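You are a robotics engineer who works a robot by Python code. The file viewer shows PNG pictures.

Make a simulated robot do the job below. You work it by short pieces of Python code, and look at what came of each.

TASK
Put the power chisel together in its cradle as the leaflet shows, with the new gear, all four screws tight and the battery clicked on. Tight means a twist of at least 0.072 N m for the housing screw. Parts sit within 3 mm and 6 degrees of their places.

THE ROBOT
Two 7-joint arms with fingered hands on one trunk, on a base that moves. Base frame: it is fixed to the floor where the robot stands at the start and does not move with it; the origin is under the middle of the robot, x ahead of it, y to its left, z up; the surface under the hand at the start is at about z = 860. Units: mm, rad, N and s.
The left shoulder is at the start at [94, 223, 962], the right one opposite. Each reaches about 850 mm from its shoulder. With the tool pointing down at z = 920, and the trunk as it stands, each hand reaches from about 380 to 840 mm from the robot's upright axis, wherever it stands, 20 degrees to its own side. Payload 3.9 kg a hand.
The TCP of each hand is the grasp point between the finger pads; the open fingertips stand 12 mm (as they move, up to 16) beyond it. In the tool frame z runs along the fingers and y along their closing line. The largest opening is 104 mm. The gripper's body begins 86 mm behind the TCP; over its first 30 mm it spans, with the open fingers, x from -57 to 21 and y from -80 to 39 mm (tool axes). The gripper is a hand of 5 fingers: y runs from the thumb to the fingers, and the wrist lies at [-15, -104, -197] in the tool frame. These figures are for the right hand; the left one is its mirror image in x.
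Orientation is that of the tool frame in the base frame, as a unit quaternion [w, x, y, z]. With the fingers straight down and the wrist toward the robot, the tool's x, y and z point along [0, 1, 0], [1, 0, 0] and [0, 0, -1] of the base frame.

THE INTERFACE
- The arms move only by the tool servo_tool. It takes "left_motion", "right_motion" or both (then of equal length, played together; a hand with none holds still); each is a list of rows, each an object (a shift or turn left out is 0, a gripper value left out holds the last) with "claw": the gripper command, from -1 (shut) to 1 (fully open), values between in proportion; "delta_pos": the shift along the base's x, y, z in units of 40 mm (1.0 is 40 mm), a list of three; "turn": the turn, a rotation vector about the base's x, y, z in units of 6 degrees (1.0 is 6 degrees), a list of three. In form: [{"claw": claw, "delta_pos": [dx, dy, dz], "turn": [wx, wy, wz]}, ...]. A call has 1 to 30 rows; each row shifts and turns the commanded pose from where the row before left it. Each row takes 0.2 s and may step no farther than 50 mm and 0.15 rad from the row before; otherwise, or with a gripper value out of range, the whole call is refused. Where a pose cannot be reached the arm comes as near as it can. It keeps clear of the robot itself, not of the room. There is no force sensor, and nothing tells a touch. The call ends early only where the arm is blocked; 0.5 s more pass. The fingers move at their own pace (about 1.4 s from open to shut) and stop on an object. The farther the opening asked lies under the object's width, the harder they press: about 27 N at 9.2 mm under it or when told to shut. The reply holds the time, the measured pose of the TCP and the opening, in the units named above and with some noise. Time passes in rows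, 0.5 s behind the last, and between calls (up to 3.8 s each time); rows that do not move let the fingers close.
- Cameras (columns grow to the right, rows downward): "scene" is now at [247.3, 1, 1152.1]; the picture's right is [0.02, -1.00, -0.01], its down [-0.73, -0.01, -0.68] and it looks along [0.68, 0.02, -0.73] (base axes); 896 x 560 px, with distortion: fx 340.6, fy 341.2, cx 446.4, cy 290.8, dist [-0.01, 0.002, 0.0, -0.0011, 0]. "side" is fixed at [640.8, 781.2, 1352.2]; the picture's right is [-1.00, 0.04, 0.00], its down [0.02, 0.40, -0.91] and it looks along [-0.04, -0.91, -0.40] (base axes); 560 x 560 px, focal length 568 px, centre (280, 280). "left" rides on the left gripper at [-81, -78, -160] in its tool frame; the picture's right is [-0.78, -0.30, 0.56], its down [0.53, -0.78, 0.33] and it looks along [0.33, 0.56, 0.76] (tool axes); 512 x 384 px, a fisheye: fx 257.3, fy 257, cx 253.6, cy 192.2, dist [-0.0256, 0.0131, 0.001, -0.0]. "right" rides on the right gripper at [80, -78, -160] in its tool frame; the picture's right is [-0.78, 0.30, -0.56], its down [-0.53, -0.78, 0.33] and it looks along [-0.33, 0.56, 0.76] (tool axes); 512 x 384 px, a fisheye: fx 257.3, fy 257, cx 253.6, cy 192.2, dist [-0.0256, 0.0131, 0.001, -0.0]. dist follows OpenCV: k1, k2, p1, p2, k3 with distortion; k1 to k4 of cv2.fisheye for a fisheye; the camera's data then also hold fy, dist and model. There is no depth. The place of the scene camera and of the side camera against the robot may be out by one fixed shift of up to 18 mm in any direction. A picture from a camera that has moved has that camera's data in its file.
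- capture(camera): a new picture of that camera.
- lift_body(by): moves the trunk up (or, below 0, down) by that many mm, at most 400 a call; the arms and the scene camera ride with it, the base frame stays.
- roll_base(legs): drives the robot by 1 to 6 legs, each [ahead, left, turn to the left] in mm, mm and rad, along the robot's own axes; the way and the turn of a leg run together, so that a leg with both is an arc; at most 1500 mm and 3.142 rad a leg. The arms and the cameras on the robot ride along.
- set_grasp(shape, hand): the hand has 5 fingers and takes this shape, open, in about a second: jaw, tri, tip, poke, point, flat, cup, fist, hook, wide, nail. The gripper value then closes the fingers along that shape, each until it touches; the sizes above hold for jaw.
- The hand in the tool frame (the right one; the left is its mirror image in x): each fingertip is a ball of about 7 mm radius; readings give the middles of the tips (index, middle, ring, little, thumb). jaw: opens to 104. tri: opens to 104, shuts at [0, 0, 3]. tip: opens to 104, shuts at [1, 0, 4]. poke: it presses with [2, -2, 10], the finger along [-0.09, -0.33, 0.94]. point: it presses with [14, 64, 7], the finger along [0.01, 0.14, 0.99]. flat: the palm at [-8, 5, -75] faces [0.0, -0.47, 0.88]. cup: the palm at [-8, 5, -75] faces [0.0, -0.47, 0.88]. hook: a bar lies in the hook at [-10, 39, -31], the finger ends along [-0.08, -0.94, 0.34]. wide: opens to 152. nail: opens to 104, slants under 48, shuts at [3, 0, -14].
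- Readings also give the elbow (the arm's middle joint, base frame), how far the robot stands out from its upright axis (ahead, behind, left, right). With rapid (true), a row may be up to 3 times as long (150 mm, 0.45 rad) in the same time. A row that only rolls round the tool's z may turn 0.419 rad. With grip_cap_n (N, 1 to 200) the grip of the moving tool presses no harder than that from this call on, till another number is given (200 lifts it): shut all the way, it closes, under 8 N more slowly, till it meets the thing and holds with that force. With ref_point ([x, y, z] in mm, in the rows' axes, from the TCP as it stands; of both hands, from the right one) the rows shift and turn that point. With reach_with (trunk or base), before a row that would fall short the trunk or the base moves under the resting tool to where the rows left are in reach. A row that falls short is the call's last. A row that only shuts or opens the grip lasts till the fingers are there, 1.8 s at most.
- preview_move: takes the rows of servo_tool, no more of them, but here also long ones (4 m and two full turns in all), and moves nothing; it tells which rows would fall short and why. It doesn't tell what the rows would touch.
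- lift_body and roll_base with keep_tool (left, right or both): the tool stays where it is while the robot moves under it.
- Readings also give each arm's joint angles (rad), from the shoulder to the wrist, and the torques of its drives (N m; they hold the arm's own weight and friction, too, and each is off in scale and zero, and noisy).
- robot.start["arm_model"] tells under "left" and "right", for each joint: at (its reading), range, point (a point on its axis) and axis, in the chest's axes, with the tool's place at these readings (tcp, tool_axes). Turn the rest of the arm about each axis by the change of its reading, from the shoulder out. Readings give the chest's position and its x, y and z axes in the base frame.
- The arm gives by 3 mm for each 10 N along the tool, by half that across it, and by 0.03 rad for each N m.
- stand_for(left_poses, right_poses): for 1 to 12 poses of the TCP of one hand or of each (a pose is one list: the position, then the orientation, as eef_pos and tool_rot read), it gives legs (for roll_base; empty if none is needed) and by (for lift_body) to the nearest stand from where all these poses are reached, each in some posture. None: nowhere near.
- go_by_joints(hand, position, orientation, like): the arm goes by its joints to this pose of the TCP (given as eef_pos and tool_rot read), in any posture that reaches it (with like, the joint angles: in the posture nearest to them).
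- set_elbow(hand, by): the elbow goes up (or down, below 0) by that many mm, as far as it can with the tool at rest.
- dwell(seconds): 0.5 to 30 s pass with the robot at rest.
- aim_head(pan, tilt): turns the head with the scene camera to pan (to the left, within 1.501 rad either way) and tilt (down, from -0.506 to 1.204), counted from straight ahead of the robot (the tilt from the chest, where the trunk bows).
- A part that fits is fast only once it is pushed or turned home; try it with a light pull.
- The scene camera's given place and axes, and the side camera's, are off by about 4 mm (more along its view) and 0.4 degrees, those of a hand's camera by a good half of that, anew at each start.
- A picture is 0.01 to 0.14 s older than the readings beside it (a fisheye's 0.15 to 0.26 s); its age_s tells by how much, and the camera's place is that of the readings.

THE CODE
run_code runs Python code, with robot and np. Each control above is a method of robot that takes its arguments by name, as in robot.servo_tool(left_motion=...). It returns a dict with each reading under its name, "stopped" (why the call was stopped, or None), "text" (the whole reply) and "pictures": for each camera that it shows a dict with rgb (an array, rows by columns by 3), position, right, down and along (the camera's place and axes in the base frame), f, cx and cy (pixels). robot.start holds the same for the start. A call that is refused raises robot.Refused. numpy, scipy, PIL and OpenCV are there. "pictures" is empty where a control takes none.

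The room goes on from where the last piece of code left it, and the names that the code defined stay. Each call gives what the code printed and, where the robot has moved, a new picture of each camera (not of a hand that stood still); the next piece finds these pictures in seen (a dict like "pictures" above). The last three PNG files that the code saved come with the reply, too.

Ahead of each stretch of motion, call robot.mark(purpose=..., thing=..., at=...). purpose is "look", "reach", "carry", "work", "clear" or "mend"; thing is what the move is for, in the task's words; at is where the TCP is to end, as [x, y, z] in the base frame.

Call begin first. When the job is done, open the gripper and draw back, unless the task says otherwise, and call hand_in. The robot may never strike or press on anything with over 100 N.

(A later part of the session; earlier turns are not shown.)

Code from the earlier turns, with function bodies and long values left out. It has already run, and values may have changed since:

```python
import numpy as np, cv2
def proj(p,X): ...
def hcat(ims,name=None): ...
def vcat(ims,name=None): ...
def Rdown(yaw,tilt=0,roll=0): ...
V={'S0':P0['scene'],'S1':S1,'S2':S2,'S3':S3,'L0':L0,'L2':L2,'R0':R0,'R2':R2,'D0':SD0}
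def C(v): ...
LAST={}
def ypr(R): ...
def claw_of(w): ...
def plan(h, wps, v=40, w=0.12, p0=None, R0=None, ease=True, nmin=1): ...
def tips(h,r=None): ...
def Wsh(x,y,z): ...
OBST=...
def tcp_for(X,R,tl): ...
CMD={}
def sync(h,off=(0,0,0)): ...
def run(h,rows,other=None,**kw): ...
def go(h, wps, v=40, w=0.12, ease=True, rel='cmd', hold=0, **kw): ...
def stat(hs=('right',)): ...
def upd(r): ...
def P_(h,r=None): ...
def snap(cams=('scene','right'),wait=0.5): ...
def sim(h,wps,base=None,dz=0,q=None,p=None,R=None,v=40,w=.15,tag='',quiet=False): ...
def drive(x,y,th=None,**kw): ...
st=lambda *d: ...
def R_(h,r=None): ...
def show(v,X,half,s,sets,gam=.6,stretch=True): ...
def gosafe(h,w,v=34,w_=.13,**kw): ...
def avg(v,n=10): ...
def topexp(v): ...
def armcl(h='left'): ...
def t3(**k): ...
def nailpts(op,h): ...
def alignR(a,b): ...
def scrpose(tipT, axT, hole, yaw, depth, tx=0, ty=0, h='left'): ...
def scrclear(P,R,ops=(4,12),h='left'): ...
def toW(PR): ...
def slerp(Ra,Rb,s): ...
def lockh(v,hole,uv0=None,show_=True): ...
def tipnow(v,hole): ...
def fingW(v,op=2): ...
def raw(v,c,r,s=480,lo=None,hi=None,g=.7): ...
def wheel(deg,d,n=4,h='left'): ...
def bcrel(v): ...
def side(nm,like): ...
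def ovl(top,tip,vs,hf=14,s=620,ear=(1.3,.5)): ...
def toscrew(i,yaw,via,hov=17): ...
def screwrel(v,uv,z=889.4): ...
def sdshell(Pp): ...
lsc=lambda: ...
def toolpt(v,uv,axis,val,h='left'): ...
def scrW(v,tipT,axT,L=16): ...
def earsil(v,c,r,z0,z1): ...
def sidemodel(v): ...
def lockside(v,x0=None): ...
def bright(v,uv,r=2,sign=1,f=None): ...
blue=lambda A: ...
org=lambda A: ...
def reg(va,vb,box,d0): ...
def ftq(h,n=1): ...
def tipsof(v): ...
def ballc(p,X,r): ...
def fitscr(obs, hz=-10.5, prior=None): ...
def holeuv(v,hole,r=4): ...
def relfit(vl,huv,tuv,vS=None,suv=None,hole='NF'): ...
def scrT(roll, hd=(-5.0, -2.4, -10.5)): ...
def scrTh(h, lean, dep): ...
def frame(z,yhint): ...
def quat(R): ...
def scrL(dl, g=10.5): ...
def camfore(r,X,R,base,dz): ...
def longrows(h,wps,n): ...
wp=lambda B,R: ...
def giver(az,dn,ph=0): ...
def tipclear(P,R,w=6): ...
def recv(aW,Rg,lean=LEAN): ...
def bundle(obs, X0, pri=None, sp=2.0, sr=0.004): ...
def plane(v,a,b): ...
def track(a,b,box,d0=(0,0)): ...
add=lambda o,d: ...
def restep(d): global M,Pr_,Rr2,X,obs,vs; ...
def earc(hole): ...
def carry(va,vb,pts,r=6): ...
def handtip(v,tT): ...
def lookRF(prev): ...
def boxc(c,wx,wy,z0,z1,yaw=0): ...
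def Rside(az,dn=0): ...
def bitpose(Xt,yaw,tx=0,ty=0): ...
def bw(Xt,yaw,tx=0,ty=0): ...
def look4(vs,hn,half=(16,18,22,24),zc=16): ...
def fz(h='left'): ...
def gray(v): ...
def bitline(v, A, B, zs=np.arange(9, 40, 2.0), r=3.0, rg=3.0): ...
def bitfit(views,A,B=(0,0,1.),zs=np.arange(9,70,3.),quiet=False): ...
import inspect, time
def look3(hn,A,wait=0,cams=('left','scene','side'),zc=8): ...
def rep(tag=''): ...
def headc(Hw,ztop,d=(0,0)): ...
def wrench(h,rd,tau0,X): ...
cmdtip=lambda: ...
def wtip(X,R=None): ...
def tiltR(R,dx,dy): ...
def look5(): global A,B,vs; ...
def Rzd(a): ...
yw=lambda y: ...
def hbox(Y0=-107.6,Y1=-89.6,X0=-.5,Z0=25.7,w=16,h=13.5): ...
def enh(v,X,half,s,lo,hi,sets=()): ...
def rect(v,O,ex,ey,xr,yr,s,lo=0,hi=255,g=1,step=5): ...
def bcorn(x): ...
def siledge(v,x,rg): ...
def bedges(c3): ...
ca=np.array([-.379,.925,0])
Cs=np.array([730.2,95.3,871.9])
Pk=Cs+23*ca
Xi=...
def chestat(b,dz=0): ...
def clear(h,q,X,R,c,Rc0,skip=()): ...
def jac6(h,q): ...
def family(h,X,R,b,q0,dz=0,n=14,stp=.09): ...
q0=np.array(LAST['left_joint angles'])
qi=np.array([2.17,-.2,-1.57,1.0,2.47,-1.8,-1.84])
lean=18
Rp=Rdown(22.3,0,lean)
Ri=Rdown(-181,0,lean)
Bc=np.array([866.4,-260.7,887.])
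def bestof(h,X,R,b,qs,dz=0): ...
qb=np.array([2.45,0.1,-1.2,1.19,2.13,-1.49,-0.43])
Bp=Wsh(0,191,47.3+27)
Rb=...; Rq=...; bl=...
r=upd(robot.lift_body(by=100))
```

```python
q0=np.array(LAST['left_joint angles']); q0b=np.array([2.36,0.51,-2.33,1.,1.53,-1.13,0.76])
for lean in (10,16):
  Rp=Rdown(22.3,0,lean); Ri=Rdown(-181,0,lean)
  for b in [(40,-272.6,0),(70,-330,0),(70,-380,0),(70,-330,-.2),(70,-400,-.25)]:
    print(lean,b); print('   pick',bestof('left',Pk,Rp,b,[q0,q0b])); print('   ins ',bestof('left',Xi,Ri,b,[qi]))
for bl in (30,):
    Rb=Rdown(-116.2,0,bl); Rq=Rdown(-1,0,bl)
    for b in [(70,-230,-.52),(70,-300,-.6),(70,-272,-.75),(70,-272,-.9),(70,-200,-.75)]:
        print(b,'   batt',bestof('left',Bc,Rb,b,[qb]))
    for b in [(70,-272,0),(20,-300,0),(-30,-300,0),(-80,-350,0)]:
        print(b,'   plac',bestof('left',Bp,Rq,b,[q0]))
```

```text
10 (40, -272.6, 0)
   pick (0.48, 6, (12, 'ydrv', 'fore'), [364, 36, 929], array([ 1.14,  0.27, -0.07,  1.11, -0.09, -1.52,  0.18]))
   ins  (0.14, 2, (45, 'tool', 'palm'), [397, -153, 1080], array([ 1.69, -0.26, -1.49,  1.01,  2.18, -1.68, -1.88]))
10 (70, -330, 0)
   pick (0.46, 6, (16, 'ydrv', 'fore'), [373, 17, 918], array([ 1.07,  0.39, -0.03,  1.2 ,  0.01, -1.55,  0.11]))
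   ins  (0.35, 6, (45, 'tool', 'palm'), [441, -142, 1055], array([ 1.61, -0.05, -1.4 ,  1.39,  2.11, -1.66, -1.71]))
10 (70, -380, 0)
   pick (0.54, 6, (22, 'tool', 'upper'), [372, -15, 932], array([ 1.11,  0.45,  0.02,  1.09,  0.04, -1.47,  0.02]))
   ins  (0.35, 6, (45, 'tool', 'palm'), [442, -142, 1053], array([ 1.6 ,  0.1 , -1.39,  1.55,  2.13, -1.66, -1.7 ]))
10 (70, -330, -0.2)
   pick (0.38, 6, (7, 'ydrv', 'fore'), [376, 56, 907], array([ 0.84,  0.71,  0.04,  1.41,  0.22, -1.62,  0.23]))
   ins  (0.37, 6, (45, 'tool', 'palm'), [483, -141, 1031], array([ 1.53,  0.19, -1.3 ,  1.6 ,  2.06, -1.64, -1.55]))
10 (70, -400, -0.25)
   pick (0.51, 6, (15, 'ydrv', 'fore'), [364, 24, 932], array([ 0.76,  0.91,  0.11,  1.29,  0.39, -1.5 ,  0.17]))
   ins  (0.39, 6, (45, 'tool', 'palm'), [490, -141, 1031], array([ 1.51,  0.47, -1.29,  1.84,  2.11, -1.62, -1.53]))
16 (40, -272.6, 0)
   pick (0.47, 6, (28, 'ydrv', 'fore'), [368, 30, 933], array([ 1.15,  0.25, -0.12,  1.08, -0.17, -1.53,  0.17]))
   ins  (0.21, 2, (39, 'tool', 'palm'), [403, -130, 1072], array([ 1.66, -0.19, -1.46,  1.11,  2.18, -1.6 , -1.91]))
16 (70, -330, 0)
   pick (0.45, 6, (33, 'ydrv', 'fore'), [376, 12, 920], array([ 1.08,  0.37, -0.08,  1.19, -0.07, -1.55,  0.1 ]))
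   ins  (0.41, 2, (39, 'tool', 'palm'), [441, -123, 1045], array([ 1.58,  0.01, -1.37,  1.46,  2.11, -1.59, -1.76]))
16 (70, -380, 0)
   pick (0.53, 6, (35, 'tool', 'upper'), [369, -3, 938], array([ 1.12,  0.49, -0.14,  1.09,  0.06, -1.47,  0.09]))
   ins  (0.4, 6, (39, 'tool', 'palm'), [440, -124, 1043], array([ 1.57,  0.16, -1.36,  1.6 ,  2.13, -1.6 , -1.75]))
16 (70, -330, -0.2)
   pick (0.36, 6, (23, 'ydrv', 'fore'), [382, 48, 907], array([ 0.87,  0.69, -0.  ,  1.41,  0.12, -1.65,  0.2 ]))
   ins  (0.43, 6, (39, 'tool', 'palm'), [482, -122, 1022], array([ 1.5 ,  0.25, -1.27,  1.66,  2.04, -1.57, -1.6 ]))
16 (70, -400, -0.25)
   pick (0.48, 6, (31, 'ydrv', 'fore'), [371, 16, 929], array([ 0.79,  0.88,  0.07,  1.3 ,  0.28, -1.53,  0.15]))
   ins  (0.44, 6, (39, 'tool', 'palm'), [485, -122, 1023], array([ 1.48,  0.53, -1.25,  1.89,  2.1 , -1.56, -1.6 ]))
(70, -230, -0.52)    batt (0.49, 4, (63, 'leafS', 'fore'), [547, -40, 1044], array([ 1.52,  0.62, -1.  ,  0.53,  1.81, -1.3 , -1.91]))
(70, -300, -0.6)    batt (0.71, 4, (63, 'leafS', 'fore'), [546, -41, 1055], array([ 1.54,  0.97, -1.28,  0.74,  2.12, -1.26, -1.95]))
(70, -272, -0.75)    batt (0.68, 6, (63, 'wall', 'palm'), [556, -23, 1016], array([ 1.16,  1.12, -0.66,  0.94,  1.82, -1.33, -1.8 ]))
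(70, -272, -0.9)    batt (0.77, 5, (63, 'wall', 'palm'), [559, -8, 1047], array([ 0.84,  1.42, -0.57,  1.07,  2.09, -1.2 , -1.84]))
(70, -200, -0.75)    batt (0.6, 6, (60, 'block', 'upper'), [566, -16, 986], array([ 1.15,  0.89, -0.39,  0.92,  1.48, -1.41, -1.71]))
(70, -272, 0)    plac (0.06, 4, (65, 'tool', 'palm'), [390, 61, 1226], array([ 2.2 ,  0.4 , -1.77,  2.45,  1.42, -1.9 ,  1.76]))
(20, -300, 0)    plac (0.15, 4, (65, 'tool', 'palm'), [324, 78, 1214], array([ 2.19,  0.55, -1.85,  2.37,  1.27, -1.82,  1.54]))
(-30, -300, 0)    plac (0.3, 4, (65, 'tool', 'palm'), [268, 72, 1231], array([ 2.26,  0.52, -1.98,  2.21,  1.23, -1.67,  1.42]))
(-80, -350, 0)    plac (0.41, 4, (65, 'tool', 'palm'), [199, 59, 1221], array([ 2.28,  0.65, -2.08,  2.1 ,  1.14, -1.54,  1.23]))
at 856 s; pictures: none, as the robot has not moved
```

```python
lean=16; Rp=Rdown(22.3,0,lean); Ri=Rdown(-181,0,lean)
for b in [(70,-360,0),(70,-420,0)]:
    print(b)
    for o in family('left',Pk,Rp,b,q0,n=10): print('  ',o['m'],o['j'],o['cl'],o['el'],o['q'].round(2))
r=robot.preview_move(left_motion=plan('left',[(np.array([620,100,1120.]),Rdown(10,0,12),None)],40,.13,p0=CMD['left'][0],R0=CMD['left'][1])); print(r['text'])
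```

```text
(70, -360, 0)
   0.52 6 (-12, 'tool', 'upper') [387. -44. 921.] [ 1.1   0.28  0.17  1.13 -0.26 -1.48 -0.09]
   0.51 6 (7, 'tool', 'upper') [381. -25. 923.] [ 1.1   0.34  0.06  1.13 -0.16 -1.5  -0.02]
   0.5 6 (26, 'tool', 'upper') [375.  -7. 926.] [ 1.09  0.41 -0.05  1.13 -0.05 -1.51  0.05]
   0.5 6 (33, 'ydrv', 'fore') [369.  10. 933.] [ 1.1   0.47 -0.16  1.13  0.05 -1.51  0.12]
   0.51 6 (29, 'ydrv', 'fore') [364.  27. 941.] [ 1.12  0.54 -0.27  1.13  0.15 -1.5   0.19]
   0.52 6 (25, 'ydrv', 'fore') [359.  42. 951.] [ 1.14  0.6  -0.39  1.13  0.24 -1.49  0.26]
   0.54 6 (22, 'ydrv', 'fore') [355.  55. 963.] [ 1.18  0.65 -0.51  1.13  0.34 -1.47  0.32]
   0.56 6 (18, 'ydrv', 'fore') [352.  66. 976.] [ 1.22  0.7  -0.64  1.13  0.43 -1.44  0.38]
   0.59 6 (16, 'ydrv', 'fore') [349.  76. 989.] [ 1.27  0.75 -0.77  1.13  0.51 -1.42  0.44]
   0.62 6 (14, 'ydrv', 'fore') [ 347.   84. 1004.] [ 1.32  0.78 -0.9   1.13  0.59 -1.38  0.49]
   0.66 6 (12, 'ydrv', 'fore') [ 345.   90. 1018.] [ 1.39  0.81 -1.03  1.13  0.67 -1.35  0.54]
   0.69 6 (12, 'ydrv', 'fore') [ 344.   95. 1032.] [ 1.46  0.84 -1.17  1.13  0.74 -1.31  0.58]
   0.73 6 (12, 'ydrv', 'fore') [ 343.   98. 1047.] [ 1.53  0.85 -1.31  1.13  0.81 -1.28  0.62]
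   0.77 6 (12, 'ydrv', 'fore') [ 343.  100. 1061.] [ 1.6   0.86 -1.45  1.13  0.88 -1.24  0.66]
   0.81 6 (13, 'ydrv', 'fore') [ 343.  101. 1076.] [ 1.68  0.87 -1.59  1.13  0.95 -1.19  0.7 ]
   0.84 3 (15, 'ydrv', 'fore') [ 344.  100. 1090.] [ 1.75  0.86 -1.72  1.13  1.01 -1.15  0.73]
   0.7 3 (17, 'ydrv', 'fore') [ 345.   98. 1105.] [ 1.83  0.85 -1.86  1.13  1.08 -1.1   0.76]
   0.56 3 (20, 'ydrv', 'fore') [ 347.   94. 1119.] [ 1.9   0.83 -2.    1.13  1.15 -1.05  0.78]
   0.43 3 (23, 'ydrv', 'fore') [ 349.   89. 1133.] [ 1.97  0.81 -2.14  1.13  1.22 -1.    0.81]
(70, -420, 0)
   0.63 6 (-28, 'tool', 'upper') [390. -79. 943.] [ 1.17  0.35  0.25  0.98 -0.24 -1.38 -0.18]
   0.61 6 (-15, 'tool', 'upper') [382. -63. 944.] [ 1.16  0.41  0.13  0.98 -0.13 -1.39 -0.11]
   0.61 6 (0, 'tool', 'upper') [376. -47. 946.] [ 1.15  0.47  0.01  0.98 -0.03 -1.4  -0.05]
   0.61 6 (16, 'tool', 'upper') [369. -32. 951.] [ 1.16  0.53 -0.1   0.98  0.07 -1.4   0.02]
   0.62 6 (33, 'tool', 'upper') [363. -18. 958.] [ 1.17  0.59 -0.22  0.98  0.18 -1.39  0.08]
   0.63 6 (36, 'ydrv', 'fore') [357.  -6. 966.] [ 1.19  0.64 -0.35  0.98  0.27 -1.38  0.14]
   0.65 6 (34, 'ydrv', 'fore') [352.   6. 976.] [ 1.21  0.69 -0.47  0.98  0.37 -1.36  0.2 ]
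   0.67 6 (32, 'ydrv', 'fore') [348.  16. 987.] [ 1.25  0.74 -0.61  0.98  0.46 -1.33  0.25]
   0.7 6 (30, 'ydrv', 'fore') [345.  25. 999.] [ 1.29  0.78 -0.74  0.98  0.55 -1.31  0.3 ]
   0.73 6 (28, 'ydrv', 'fore') [ 342.   32. 1011.] [ 1.35  0.81 -0.87  0.98  0.63 -1.28  0.35]
   0.76 6 (27, 'ydrv', 'fore') [ 340.   37. 1024.] [ 1.4   0.84 -1.01  0.98  0.71 -1.24  0.39]
   0.8 6 (27, 'ydrv', 'fore') [ 338.   41. 1036.] [ 1.47  0.86 -1.15  0.98  0.79 -1.21  0.43]
   0.83 6 (26, 'ydrv', 'fore') [ 337.   44. 1049.] [ 1.53  0.88 -1.29  0.98  0.86 -1.17  0.47]
   0.87 6 (27, 'ydrv', 'fore') [ 337.   46. 1062.] [ 1.6   0.89 -1.43  0.98  0.94 -1.14  0.5 ]
   0.91 6 (27, 'ydrv', 'fore') [ 337.   47. 1074.] [ 1.67  0.89 -1.57  0.98  1.01 -1.1   0.53]
   0.85 3 (28, 'ydrv', 'fore') [ 338.   46. 1087.] [ 1.74  0.89 -1.71  0.98  1.08 -1.06  0.56]
   0.71 3 (30, 'ydrv', 'fore') [ 339.   44. 1100.] [ 1.81  0.88 -1.85  0.98  1.15 -1.01  0.58]
   0.57 3 (32, 'ydrv', 'fore') [ 341.   41. 1112.] [ 1.87  0.86 -1.99  0.98  1.23 -0.97  0.6 ]
   0.43 3 (33, 'ydrv', 'fore') [ 343.   37. 1125.] [ 1.94  0.84 -2.13  0.98  1.31 -0.92  0.62]
every row is in reach
left fingertips at the last pose, as now bent (base frame): [[661.0, 100.0, 1114.0], [657.0, 117.0, 1118.0], [610.0, 112.0, 1180.0], [607.0, 121.0, 1188.0], [577.0, 94.0, 1117.0]]
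at 856 s; pictures: scene, side
```

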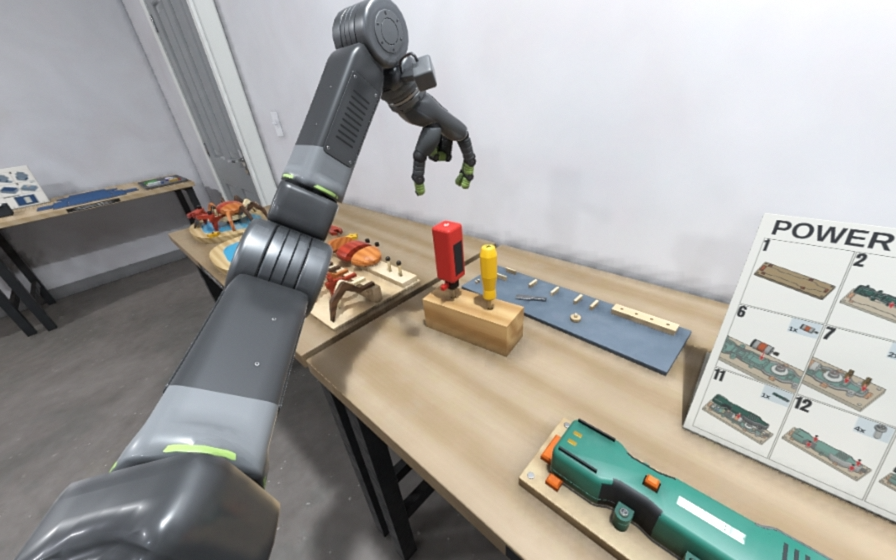

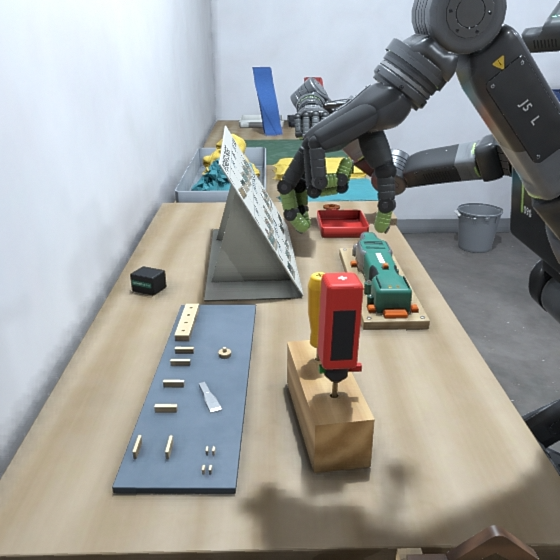

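```python
for k in V:
    if k[0]=='L':
        n=int(''.join(ch for ch in k[1:] if ch.isdigit()) or 0); rd=V[k].get('rd',{})
        if rd.get('left_shape')=='nail' and V[k]['left_P'][2]<900: print(k,V[k]['left_P'].round(1),np.round(ypr(V[k]['left_R']),1),rd['left_opening'])
ks=[k for k in V if k[0]=='L' and V[k].get('rd',{}).get('left_shape')=='nail']
print(ks)
ks2=[k for k in V if k[0]=='R' and V[k].get('rd',{}).get('right_shape')=='nail']; print(ks2)
```

```text
L189 [774.4 -43.3 877.6] [-39.9   0.2  15. ] 18.5
L190 [775.3 -45.6 877.2] [-39.8   0.1  14.9] 4.0
L191 [774.9 -41.6 883.4] [-39.7   0.2  15. ] 3.9
L203 [772.9 -74.8 895.3] [-35.1   0.1   1. ] 18.0
L204 [772.5 -73.2 875.8] [-35.1  -0.    1. ] 18.0
L209 [ 452.  -383.7  889.8] [-124.    -0.2   -0.2] 18.1
L210 [ 451.  -382.5  874.1] [-123.9    0.1   -0.1] 19.0
L211 [ 453.3 -382.6  874.8] [-123.8   -0.     0.1] 0.0
L212 [ 453.  -382.5  886.4] [-124.     0.1    0. ] 0.0
L223 [772.9 -98.6 893.9] [-35.2  -0.1   1.2] 18.7
L224 [772.6 -99.6 876.4] [-35.1  -0.    1.1] 18.7
L225 [ 772.7 -100.9  875.8] [-35.2  -0.1   1.1] 6.0
L232 [ 771.1 -127.5  894.3] [-38.3  -0.    0.9] 18.0
L233 [ 772.4 -130.5  876.4] [-38.3  -0.1   0.9] 18.8
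L234 [ 772.4 -129.1  876.2] [-38.1   0.    0.8] 17.8
L235 [ 771.3 -128.3  875.9] [-38.2   0.    0.8] 4.7
L237 [ 758.4 -154.6  889.1] [-64.8   0.   18.1] 17.4
L238 [ 759.1 -155.4  875.3] [-64.7   0.1  18.1] 17.4
L239 [ 759.1 -155.4  875.3] [-64.7   0.2  18.1] 0.5
L240 [ 705.  -111.3  880.3] [-50.7  -0.4 -23.2] 0.0
L241 [ 683.3 -118.6  871.7] [-50.6  -0.3 -23. ] 0.0
L242 [ 683.3 -118.4  871.6] [-50.7  -0.3 -23. ] 17.6
L243 [ 695.7 -112.3  874.1] [-58.8  -0.1  -0. ] 17.6
L244 [ 697.9 -112.4  864. ] [-58.9  -0.1  -0. ] 17.6
L245 [ 698.3 -110.   864.7] [-58.8   0.    0.1] 0.1
L246 [ 693.7 -113.   882.6] [-58.8   0.1   0.1] 0.1
['L186', 'L187', 'L188', 'L189', 'L190', 'L191', 'L192', 'L193', 'L194', 'L195', 'L196', 'L197', 'L198', 'L199', 'L200', 'L201', 'L202', 'L203', 'L204', 'L205', 'L206', 'L207', 'L208', 'L209', 'L210', 'L211', 'L212', 'L213', 'L214', 'L215', 'L216', 'L217', 'L218', 'L219', 'L220', 'L221', 'L222', 'L223', 'L224', 'L225', 'L226', 'L227', 'L228', 'L229', 'L230', 'L231', 'L232', 'L233', 'L234', 'L235', 'L236', 'L237', 'L238', 'L239', 'L240', 'L241', 'L242', 'L243', 'L244', 'L245', 'L246', 'L247', 'L248', 'L249', 'L250', 'L251', 'L252', 'L253', 'L259']
['R29', 'R30', 'R31', 'R32', 'R33', 'R34', 'R35', 'R45', 'R46', 'R47', 'R48', 'R49', 'R50', 'R51', 'R52', 'R53', 'R54', 'R55', 'R56', 'R57']
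at 856 s; pictures: none, as the robot has not moved
```

```python
ims=[]
for k in ('L243','L244','L245','L246'):
    X=V[k]['left_P']+V[k]['left_R']@[0,0,-8]; ims.append(show(k,X,30,470,[],gam=.7))
row2=[]
for k in [k for k in V if k[0] in 'SR' and k[1:] in ('247','248','249','250','251','252','253')]:
    X=V[k]['left_P']+V[k]['left_R']@[0,0,-8]; d=np.linalg.norm(C(k)['position']-X); uv=proj(C(k),X)
    if d<260 and 40<uv[0]<V[k]['rgb'].shape[1]-40 and 40<uv[1]<V[k]['rgb'].shape[0]-40: row2.append((d/C(k)['f'],k,X)); print(k,round(d),(V[k]['left_R'].T@(C(k)['position']-X)).round(0),V[k]['rd']['left_opening'])
row2=[show(k,X,30,470,[],gam=.7) for _,k,X in sorted(row2,key=lambda x:x[0])[:8:2]]
vcat([hcat(ims),hcat(row2)]).save('c.png')
```

```text
R247 244 [-192.  -34.  146.] 0.1
R248 220 [-190.  -47.  102.] 0.1
R249 217 [-186.  -47.  102.] 0.1
R250 217 [-186.  -47.  102.] 0.1
R251 217 [-186.  -47.  102.] 0.1
R252 218 [-187.  -45.  103.] 0.1
at 856 s; pictures: c.png
```

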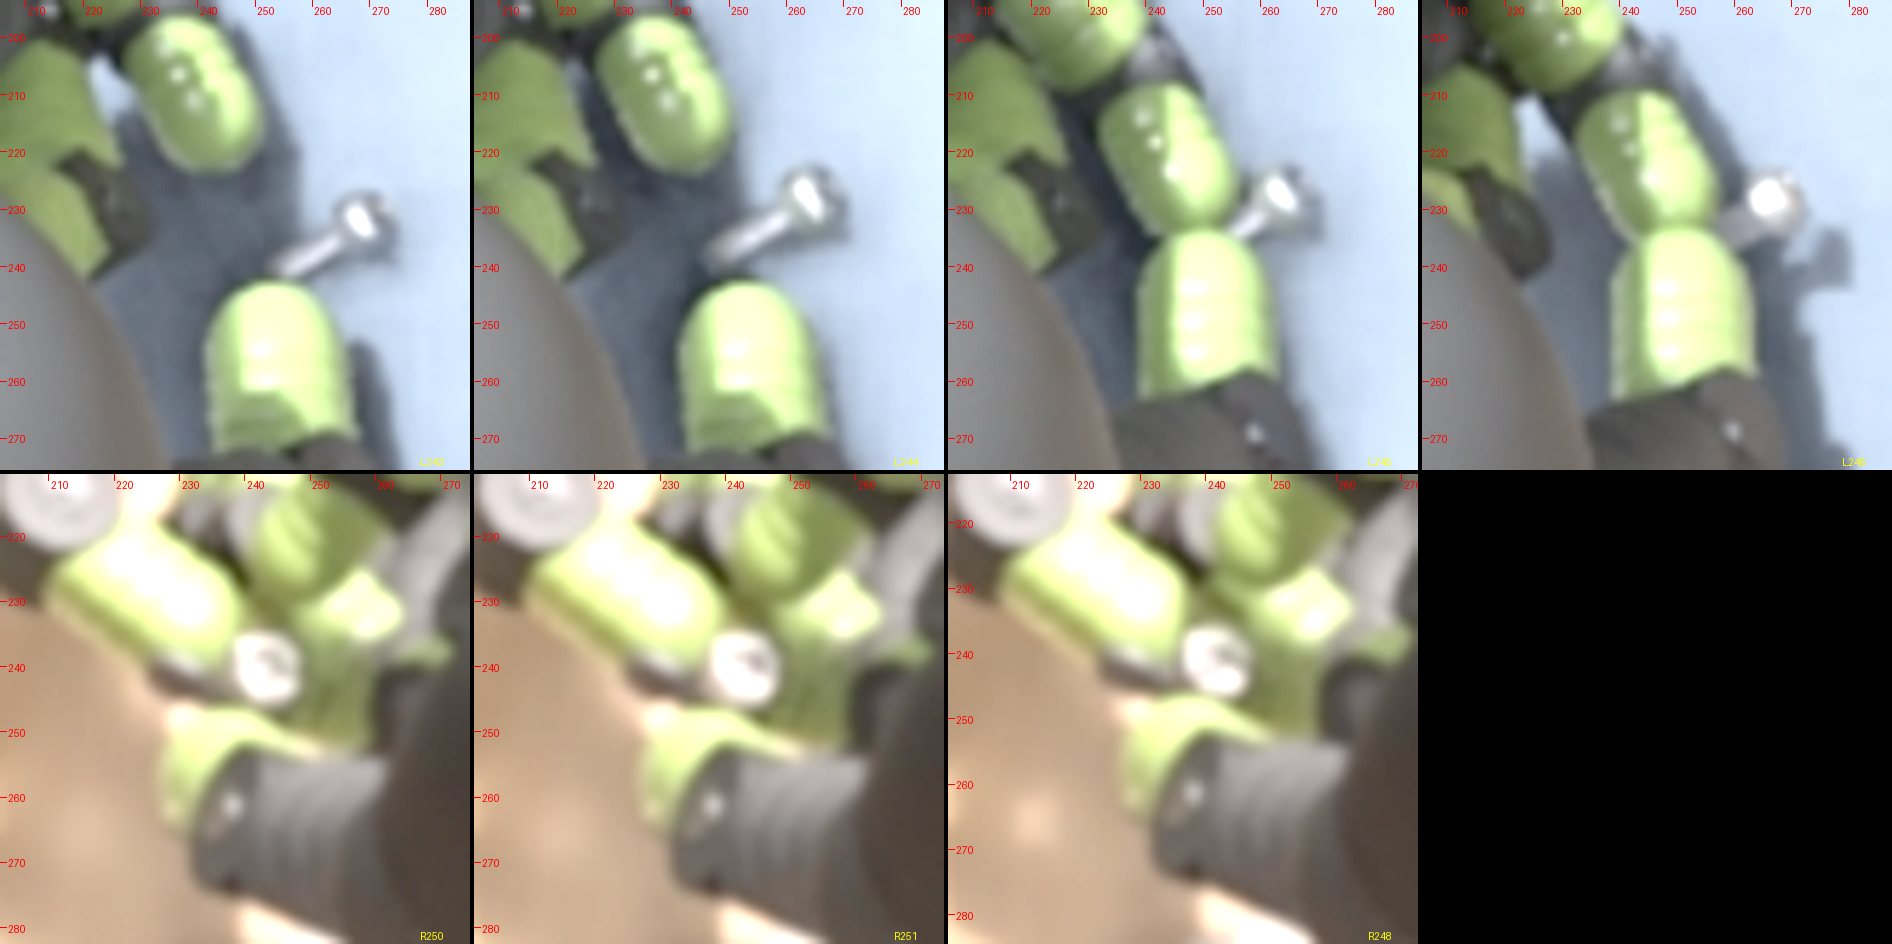

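```python
lean=16; Rp=Rdown(22.3,0,lean); NT=np.array([-3.3,-1.0,-5.4])
Pk=Cs+23*ca; Pk[2]=869.4
tp=lambda dz: tcp_for(Pk+[0,0,1.2+dz],Rp,NT)
robot.mark(purpose='reach',thing='chisel',at=[float(x) for x in tp(0).round(0)])
r=drive(70,-420,0.); print(r['stopped'])
upd(robot.set_grasp(shape='nail',hand='left')); sync('left'); stat(['left']); print(LAST['left_elbow'])
c24=float(claw_of(24))
wps=[(np.array([690,75,1085.]),Rdown(15,0,15),c24),(tp(120)+[0,-8,0],Rp,c24),(tp(45),Rp,c24)]
print(sim('left',wps))
```

```text
base [  69.1 -417.1   -0. ]
None
left t 859.2 [ 628.47   72.68 1156.21] ypr [-14.9    2.86  10.65] open 99.1 q [ 1.87  0.89 -0.73  1.04  1.07 -1.82 -0.35] m-c [0. 0. 0.]
[328.7, 52.1, 1134.4]
 rows 9 ikerr 0.000 margin (0.24, 6, 0) {'ydrv': (33, 'fore', 8)} q [ 1.43  0.82 -0.9   0.97  0.66 -1.33  0.32] elbow [ 345.   36. 1031.]
[ 1.43  0.82 -0.9   0.97  0.66 -1.33  0.32]
at 859 s; pictures: scene, right, left, side
```

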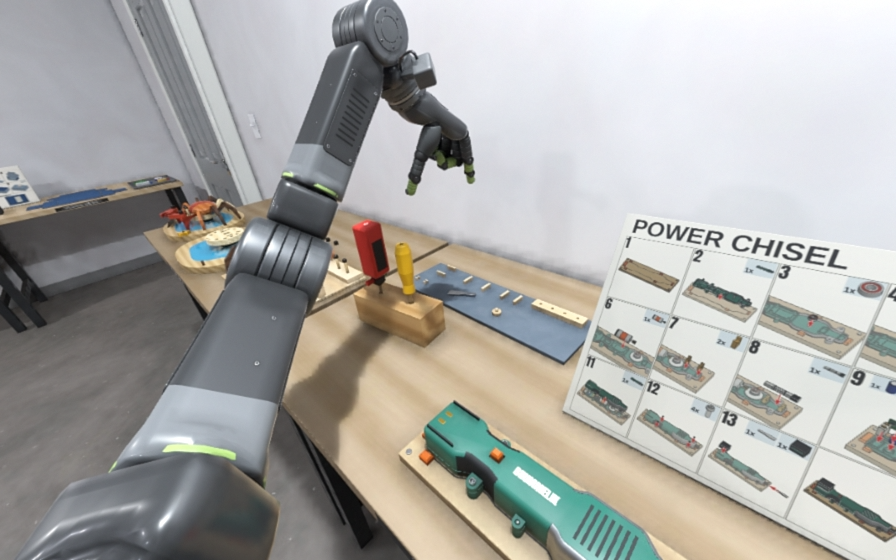

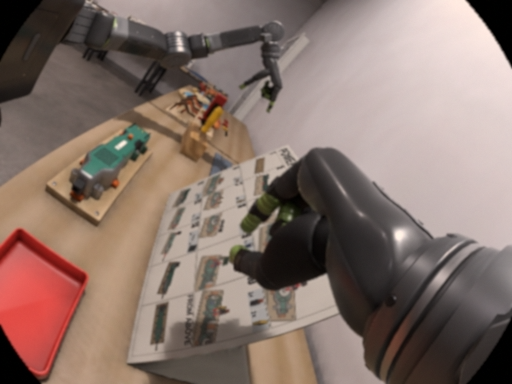

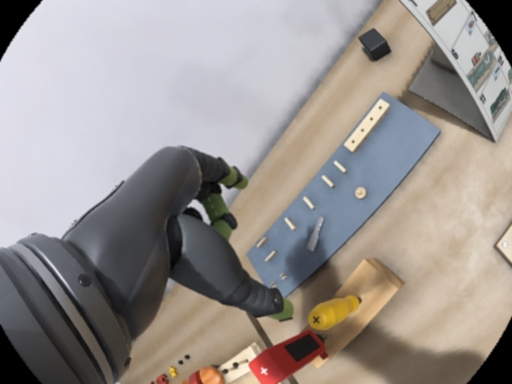

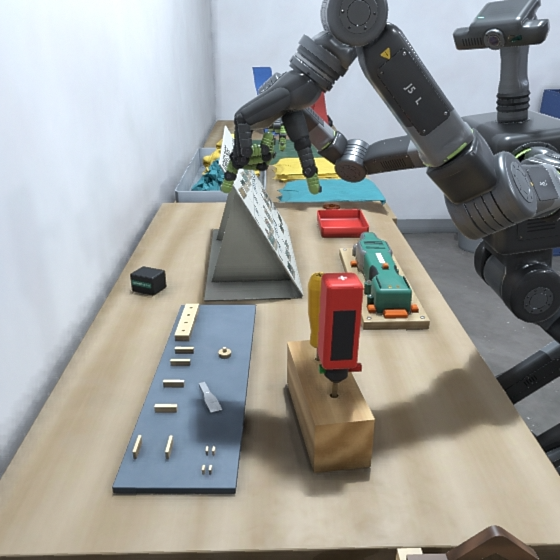

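```python
wps=[(np.array([690,75,1085.]),Rdown(15,0,15),c24),(tp(120)+[0,-8,0],Rp,c24),(tp(25),Rp,c24)]
r=gosafe('left',wps,v=34); stat(['left']); print(LAST['left_elbow'],armcl('left')); tips('left')
vs=snap(('left','scene','side'),wait=0.5)
for v in vs: avg(v,6)
def chis(S0,ca,up=(0,0,1.),T=5.):
    # S0: middle of the shank's end; ca: unit toward the blade
    ca=np.array(ca,float); up=np.array(up,float); up=up-ca*(ca@up); up/=np.linalg.norm(up); sd=np.cross(up,ca); out=[]
    pr=[(0,4.75,T/2),(26.5,4.75,T/2),(41.5,8,T/2-1.4),(63,8,-.6),(68.5,8,-2)]
    for sg in (1,-1):
        for (s0,w0,t0),(s1,w1,t1) in zip(pr[:-1],pr[1:]): out.append(np.linspace(S0+ca*s0+sd*sg*w0+up*t0,S0+ca*s1+sd*sg*w1+up*t1,int(s1-s0)))
        out.append(np.linspace(S0+sd*sg*4.75-up*T/2,S0+ca*26+sd*sg*4.75-up*T/2,14))
    for t in (T/2,-T/2): out.append(np.linspace(S0+sd*4.75+up*t,S0-sd*4.75+up*t,10))
    out.append(np.linspace(S0+ca*68.5+sd*8-up*2,S0+ca*68.5-sd*8-up*2,16))
    return out
def nailm(p,R,op): return [np.array([p+R@np.array([-3.3,s*op/2-1+s*d,-5.4]) for d in np.arange(0,6,.7)]) for s in(1,-1)]
drop=[np.array([P_('left')+R_('left')@NT-[0,0,z] for z in np.arange(0,26,1.)])]
hcat([show(v,Pk+[0,0,10],45,620,[((255,0,0),chis(Cs,ca)),((0,0,255),drop+nailm(P_('left'),R_('left'),24))],gam=1.) for v in vs]).save('c.png')
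print((P_('left')+R_('left')@NT-Pk).round(1))
```

```text
rows 12 err [ 0.51  0.83 -0.4 ] [ 0.03  0.12 -0.12] meas-cmd [ 0.51  0.83 -0.4 ] [ 0.03  0.12 -0.12]
left t 862.1 [721.15 122.09 890.92] ypr [22.18  0.1  16.07] open 24.8 q [ 1.38  0.83 -0.87  0.98  0.65 -1.31  0.33] m-c [ 0.51  0.83 -0.4 ]
[345.5, 35.7, 1021.7] [(24, 'ydrv', 'fore'), (90, 'block', 'fore')]
views ['L302', 'S302', 'D302']
[ 0.5  0.8 26.2]
at 863 s; pictures: scene, left, side, c.png
```

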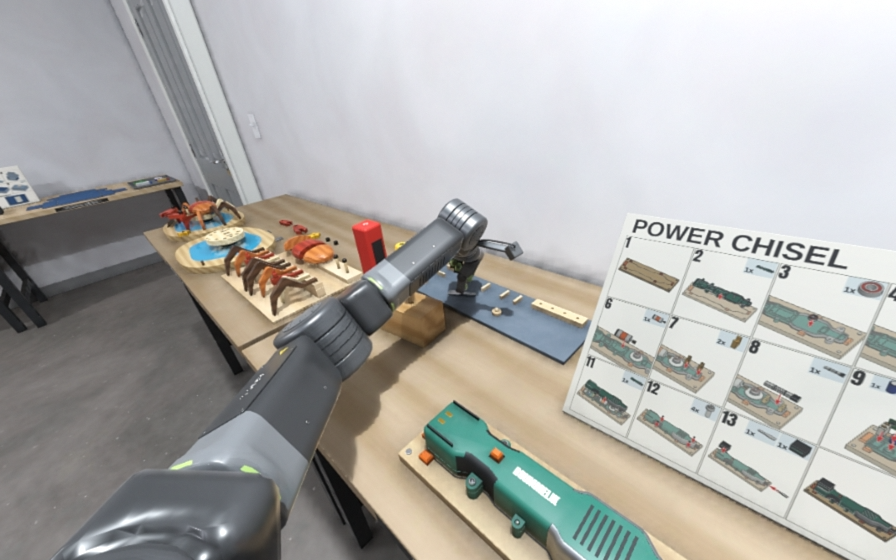

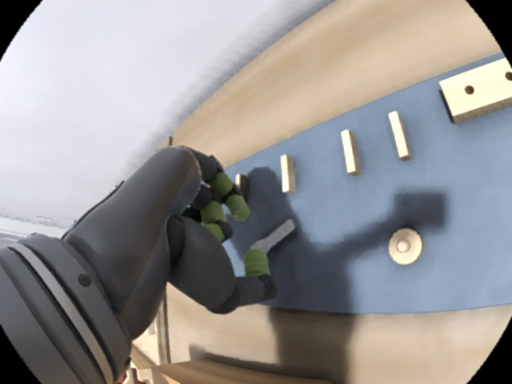

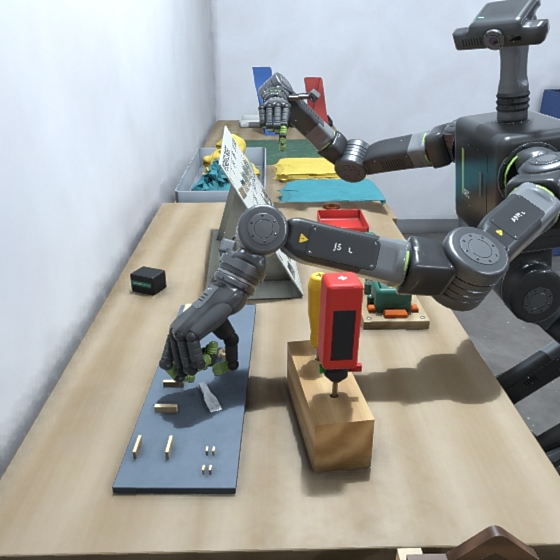

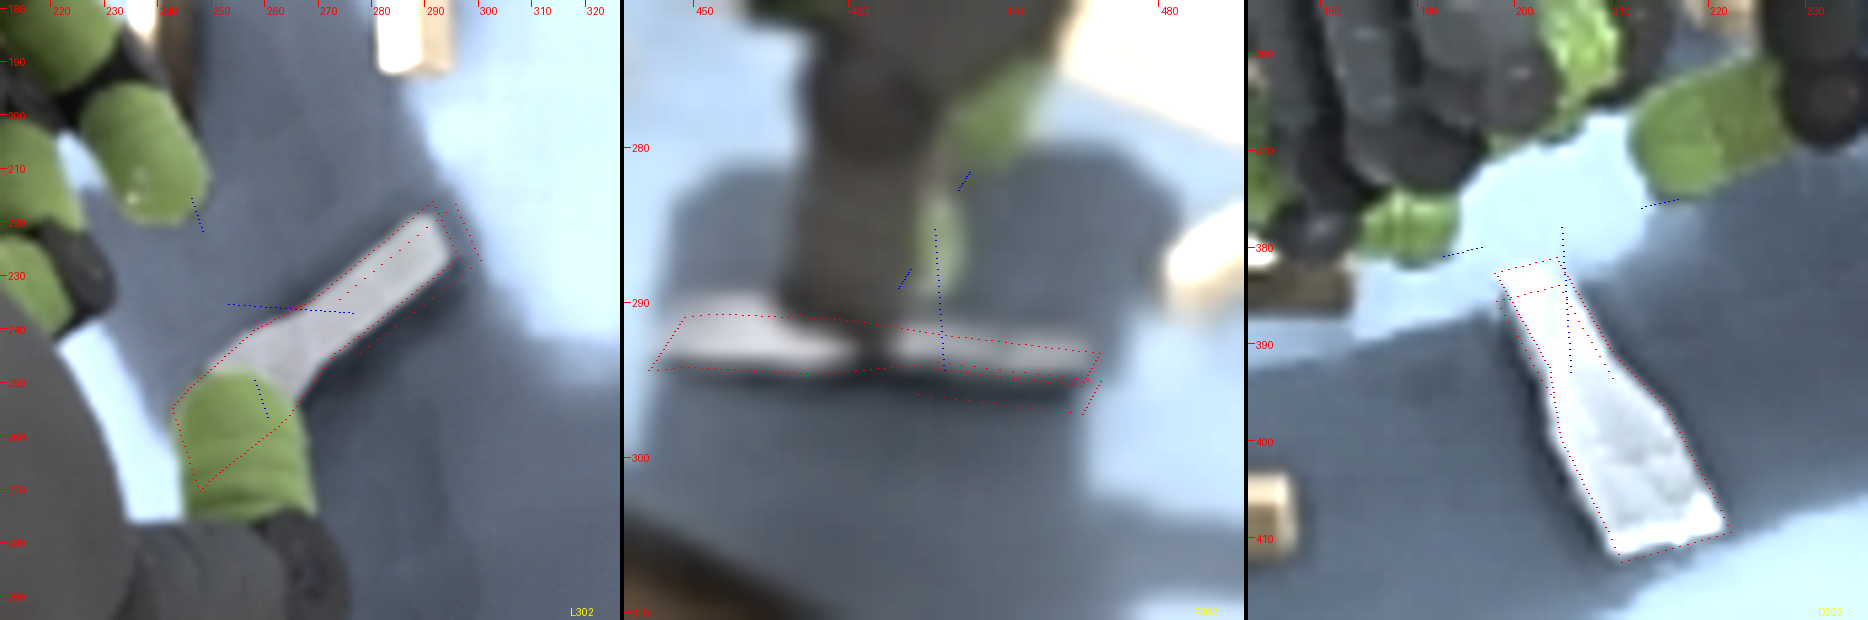

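```python
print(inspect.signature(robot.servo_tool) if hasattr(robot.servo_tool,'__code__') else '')
sh1=np.array([-.9,-.4,0])+.5*ca
go('left',[(tp(3.0)+sh1,Rp,None)],v=10); TL0=np.array(LAST['left_joint torques']); Hw=Pk.copy()
print((P_('left')+R_('left')@NT-Pk).round(1), armcl('left'))
run('left',[st(0,0,-2.2),st(0,0,-2.0)]); print((P_('left')+R_('left')@NT-Pk).round(1),fz().round(1))
vs=snap(('left','side'),wait=0)
hcat([show(v,Pk+[0,0,5],35,620,[((255,0,0),chis(Cs,ca)),((0,0,255),nailm(P_('left'),R_('left'),24))],gam=1.) for v in vs]).save('c.png')
```

```text
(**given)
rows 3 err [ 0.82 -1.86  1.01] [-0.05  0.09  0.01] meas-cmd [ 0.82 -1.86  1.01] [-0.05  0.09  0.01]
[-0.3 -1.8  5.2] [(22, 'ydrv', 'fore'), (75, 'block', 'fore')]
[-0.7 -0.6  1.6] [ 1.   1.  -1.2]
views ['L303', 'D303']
at 865 s; pictures: scene, left, side, c.png
```

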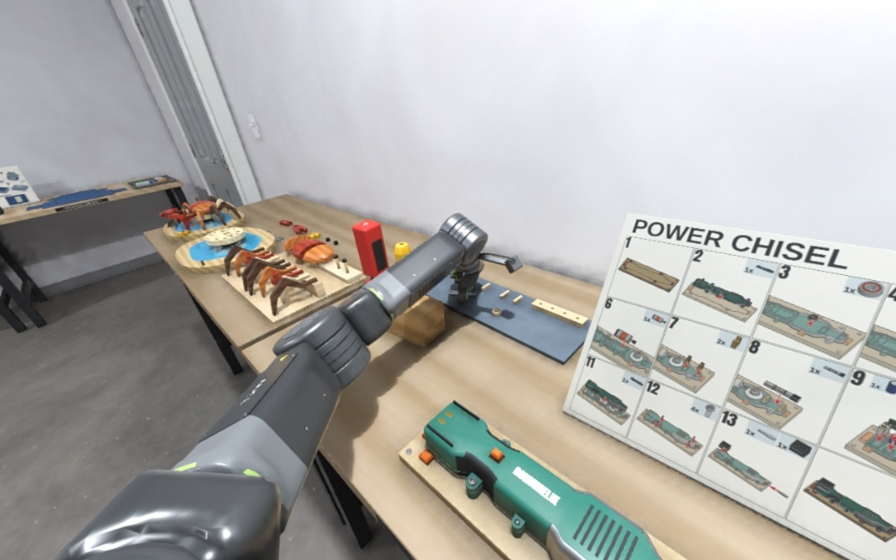

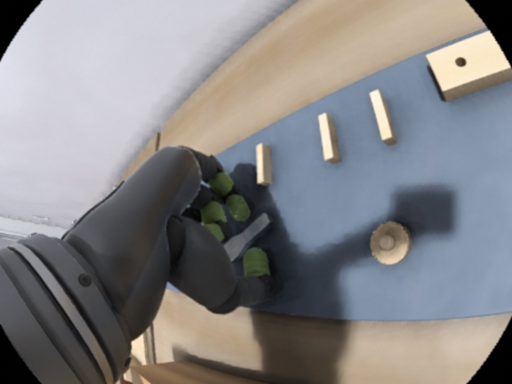

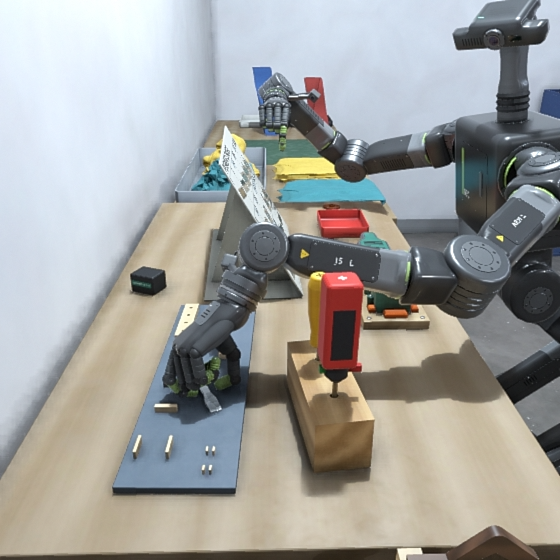

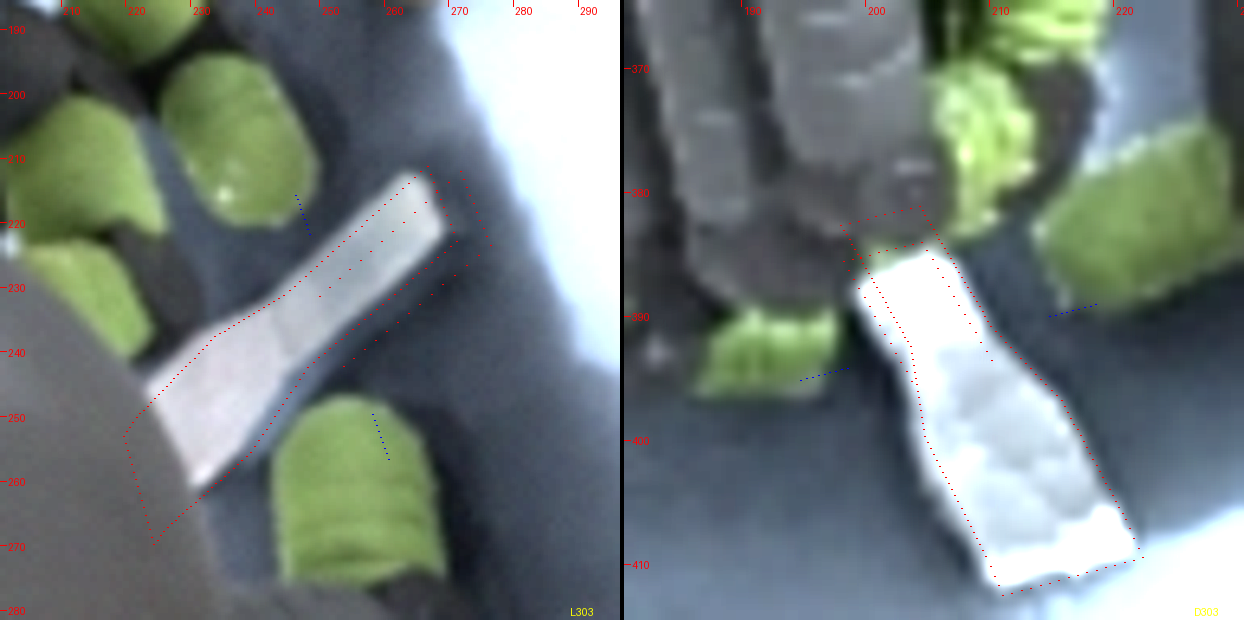

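```python
TL0=np.array(LAST['left_joint torques'])
run('left',[st(0,0,-1.6)]); print((P_('left')+R_('left')@NT-Pk).round(1),fz().round(1), LAST['left_opening'])
```

```text
[-0.7 -0.4  1.2] [ 0.4 -0.3  2.1] 24.7
at 865 s; pictures: scene, side
```

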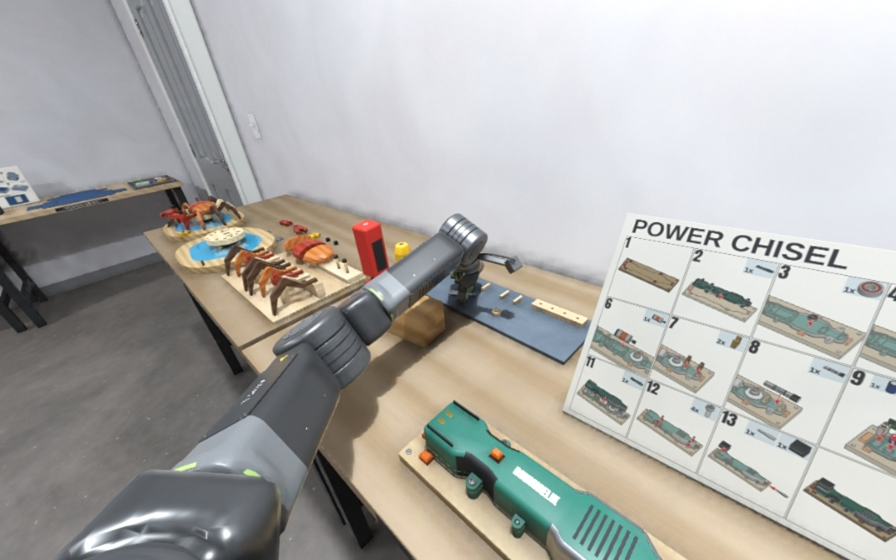

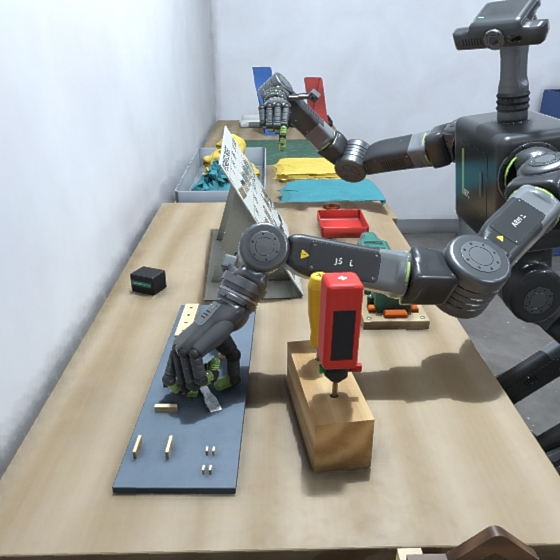

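```python
r=upd(robot.servo_tool(left_motion=[{'claw':-1.0}],grip_cap_n=6)); print(r['stopped']); stat(['left']); print(fz().round(1)); tips('left')
print(LAST['left_fingertips'])
vs=snap(('left','side'),wait=0.5); print(LAST['left_opening'])
for v in vs: avg(v,5)
hcat([show(v,Pk+[0,0,5],35,620,[((255,0,0),chis(Cs,ca)),((0,0,255),nailm(P_('left'),R_('left'),10))],gam=1.) for v in vs]).save('c.png')
```

```text
None
left t 867.0 [720.05 121.04 866.51] ypr [22.21 -0.02 16.03] open 5.1 q [ 1.33  0.83 -0.87  1.    0.64 -1.27  0.36] m-c [ 0.5  -0.29  2.99]
[1.5 0.1 2.6]
[[-4.2, 8.0, -13.8], [8.6, -3.9, -52.8], [24.4, -8.2, -60.1], [35.0, -7.7, -66.2], [-2.2, -11.6, -16.0]]
views ['L304', 'D304']
5.0
at 867 s; pictures: scene, left, side, c.png
```

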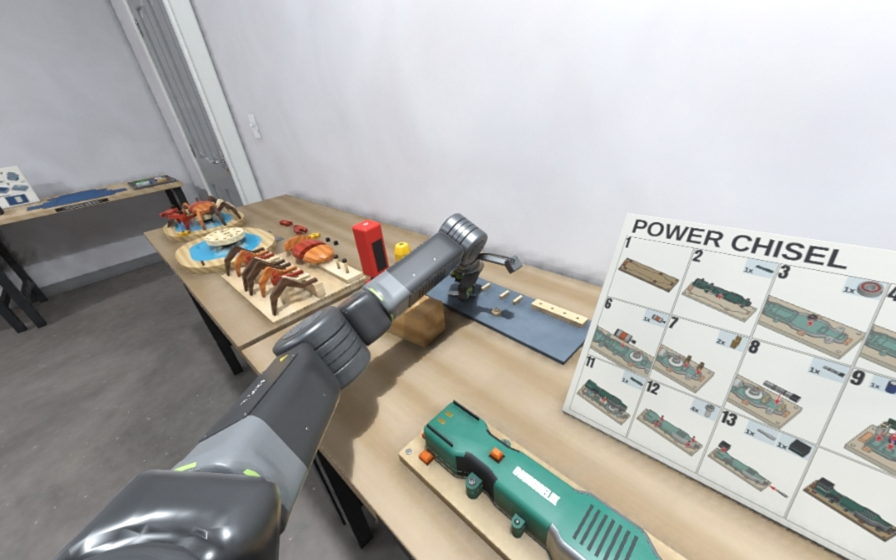

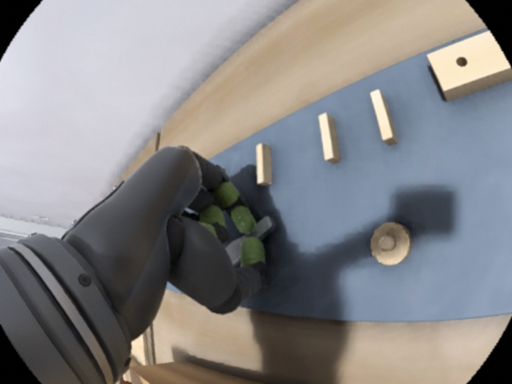

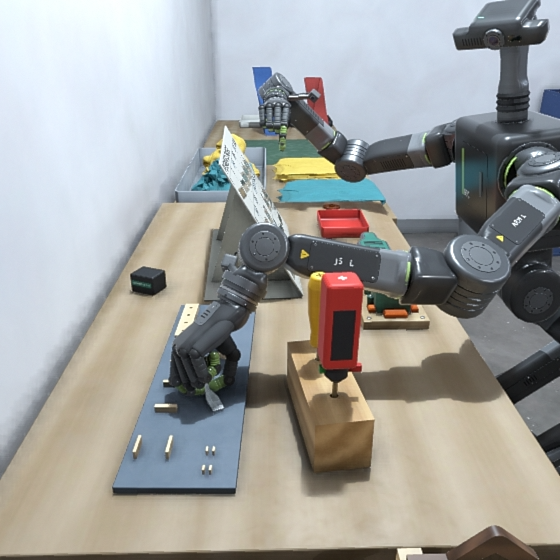

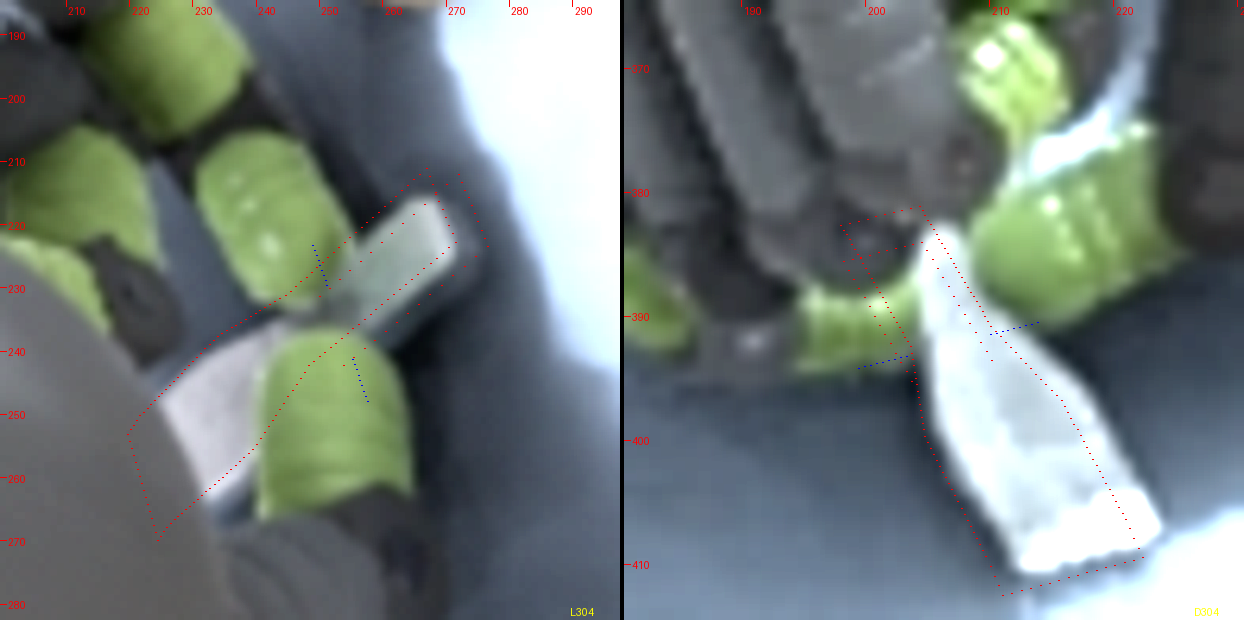

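```python
robot.mark(purpose='carry',thing='chisel',at=[400,-460,900])
run('left',[st(0,0,6),st(0,0,8),st(0,0,8),st(0,0,8)]); stat(['left']); print(LAST['left_fingertips'])
vs=snap(('left','side','scene'),wait=0.5)
for v in vs: avg(v,6)
Xc_=P_('left')+R_('left')@NT
hcat([show(v,Xc_+10*ca,42,620,[],gam=.8) for v in vs]).save('c.png')
```

```text
left t 869.0 [718.51 120.28 892.84] ypr [22.33  0.11 15.9 ] open 0.0 q [ 1.37  0.83 -0.86  1.01  0.64 -1.33  0.33] m-c [-1.04 -1.05 -0.68]
[[-3.7, 4.5, -12.8], [8.1, -4.0, -48.0], [24.8, -7.9, -56.2], [36.0, -8.2, -62.1], [-2.1, -7.6, -15.5]]
views ['L305', 'D305', 'S305']
at 869 s; pictures: scene, left, side, c.png
```

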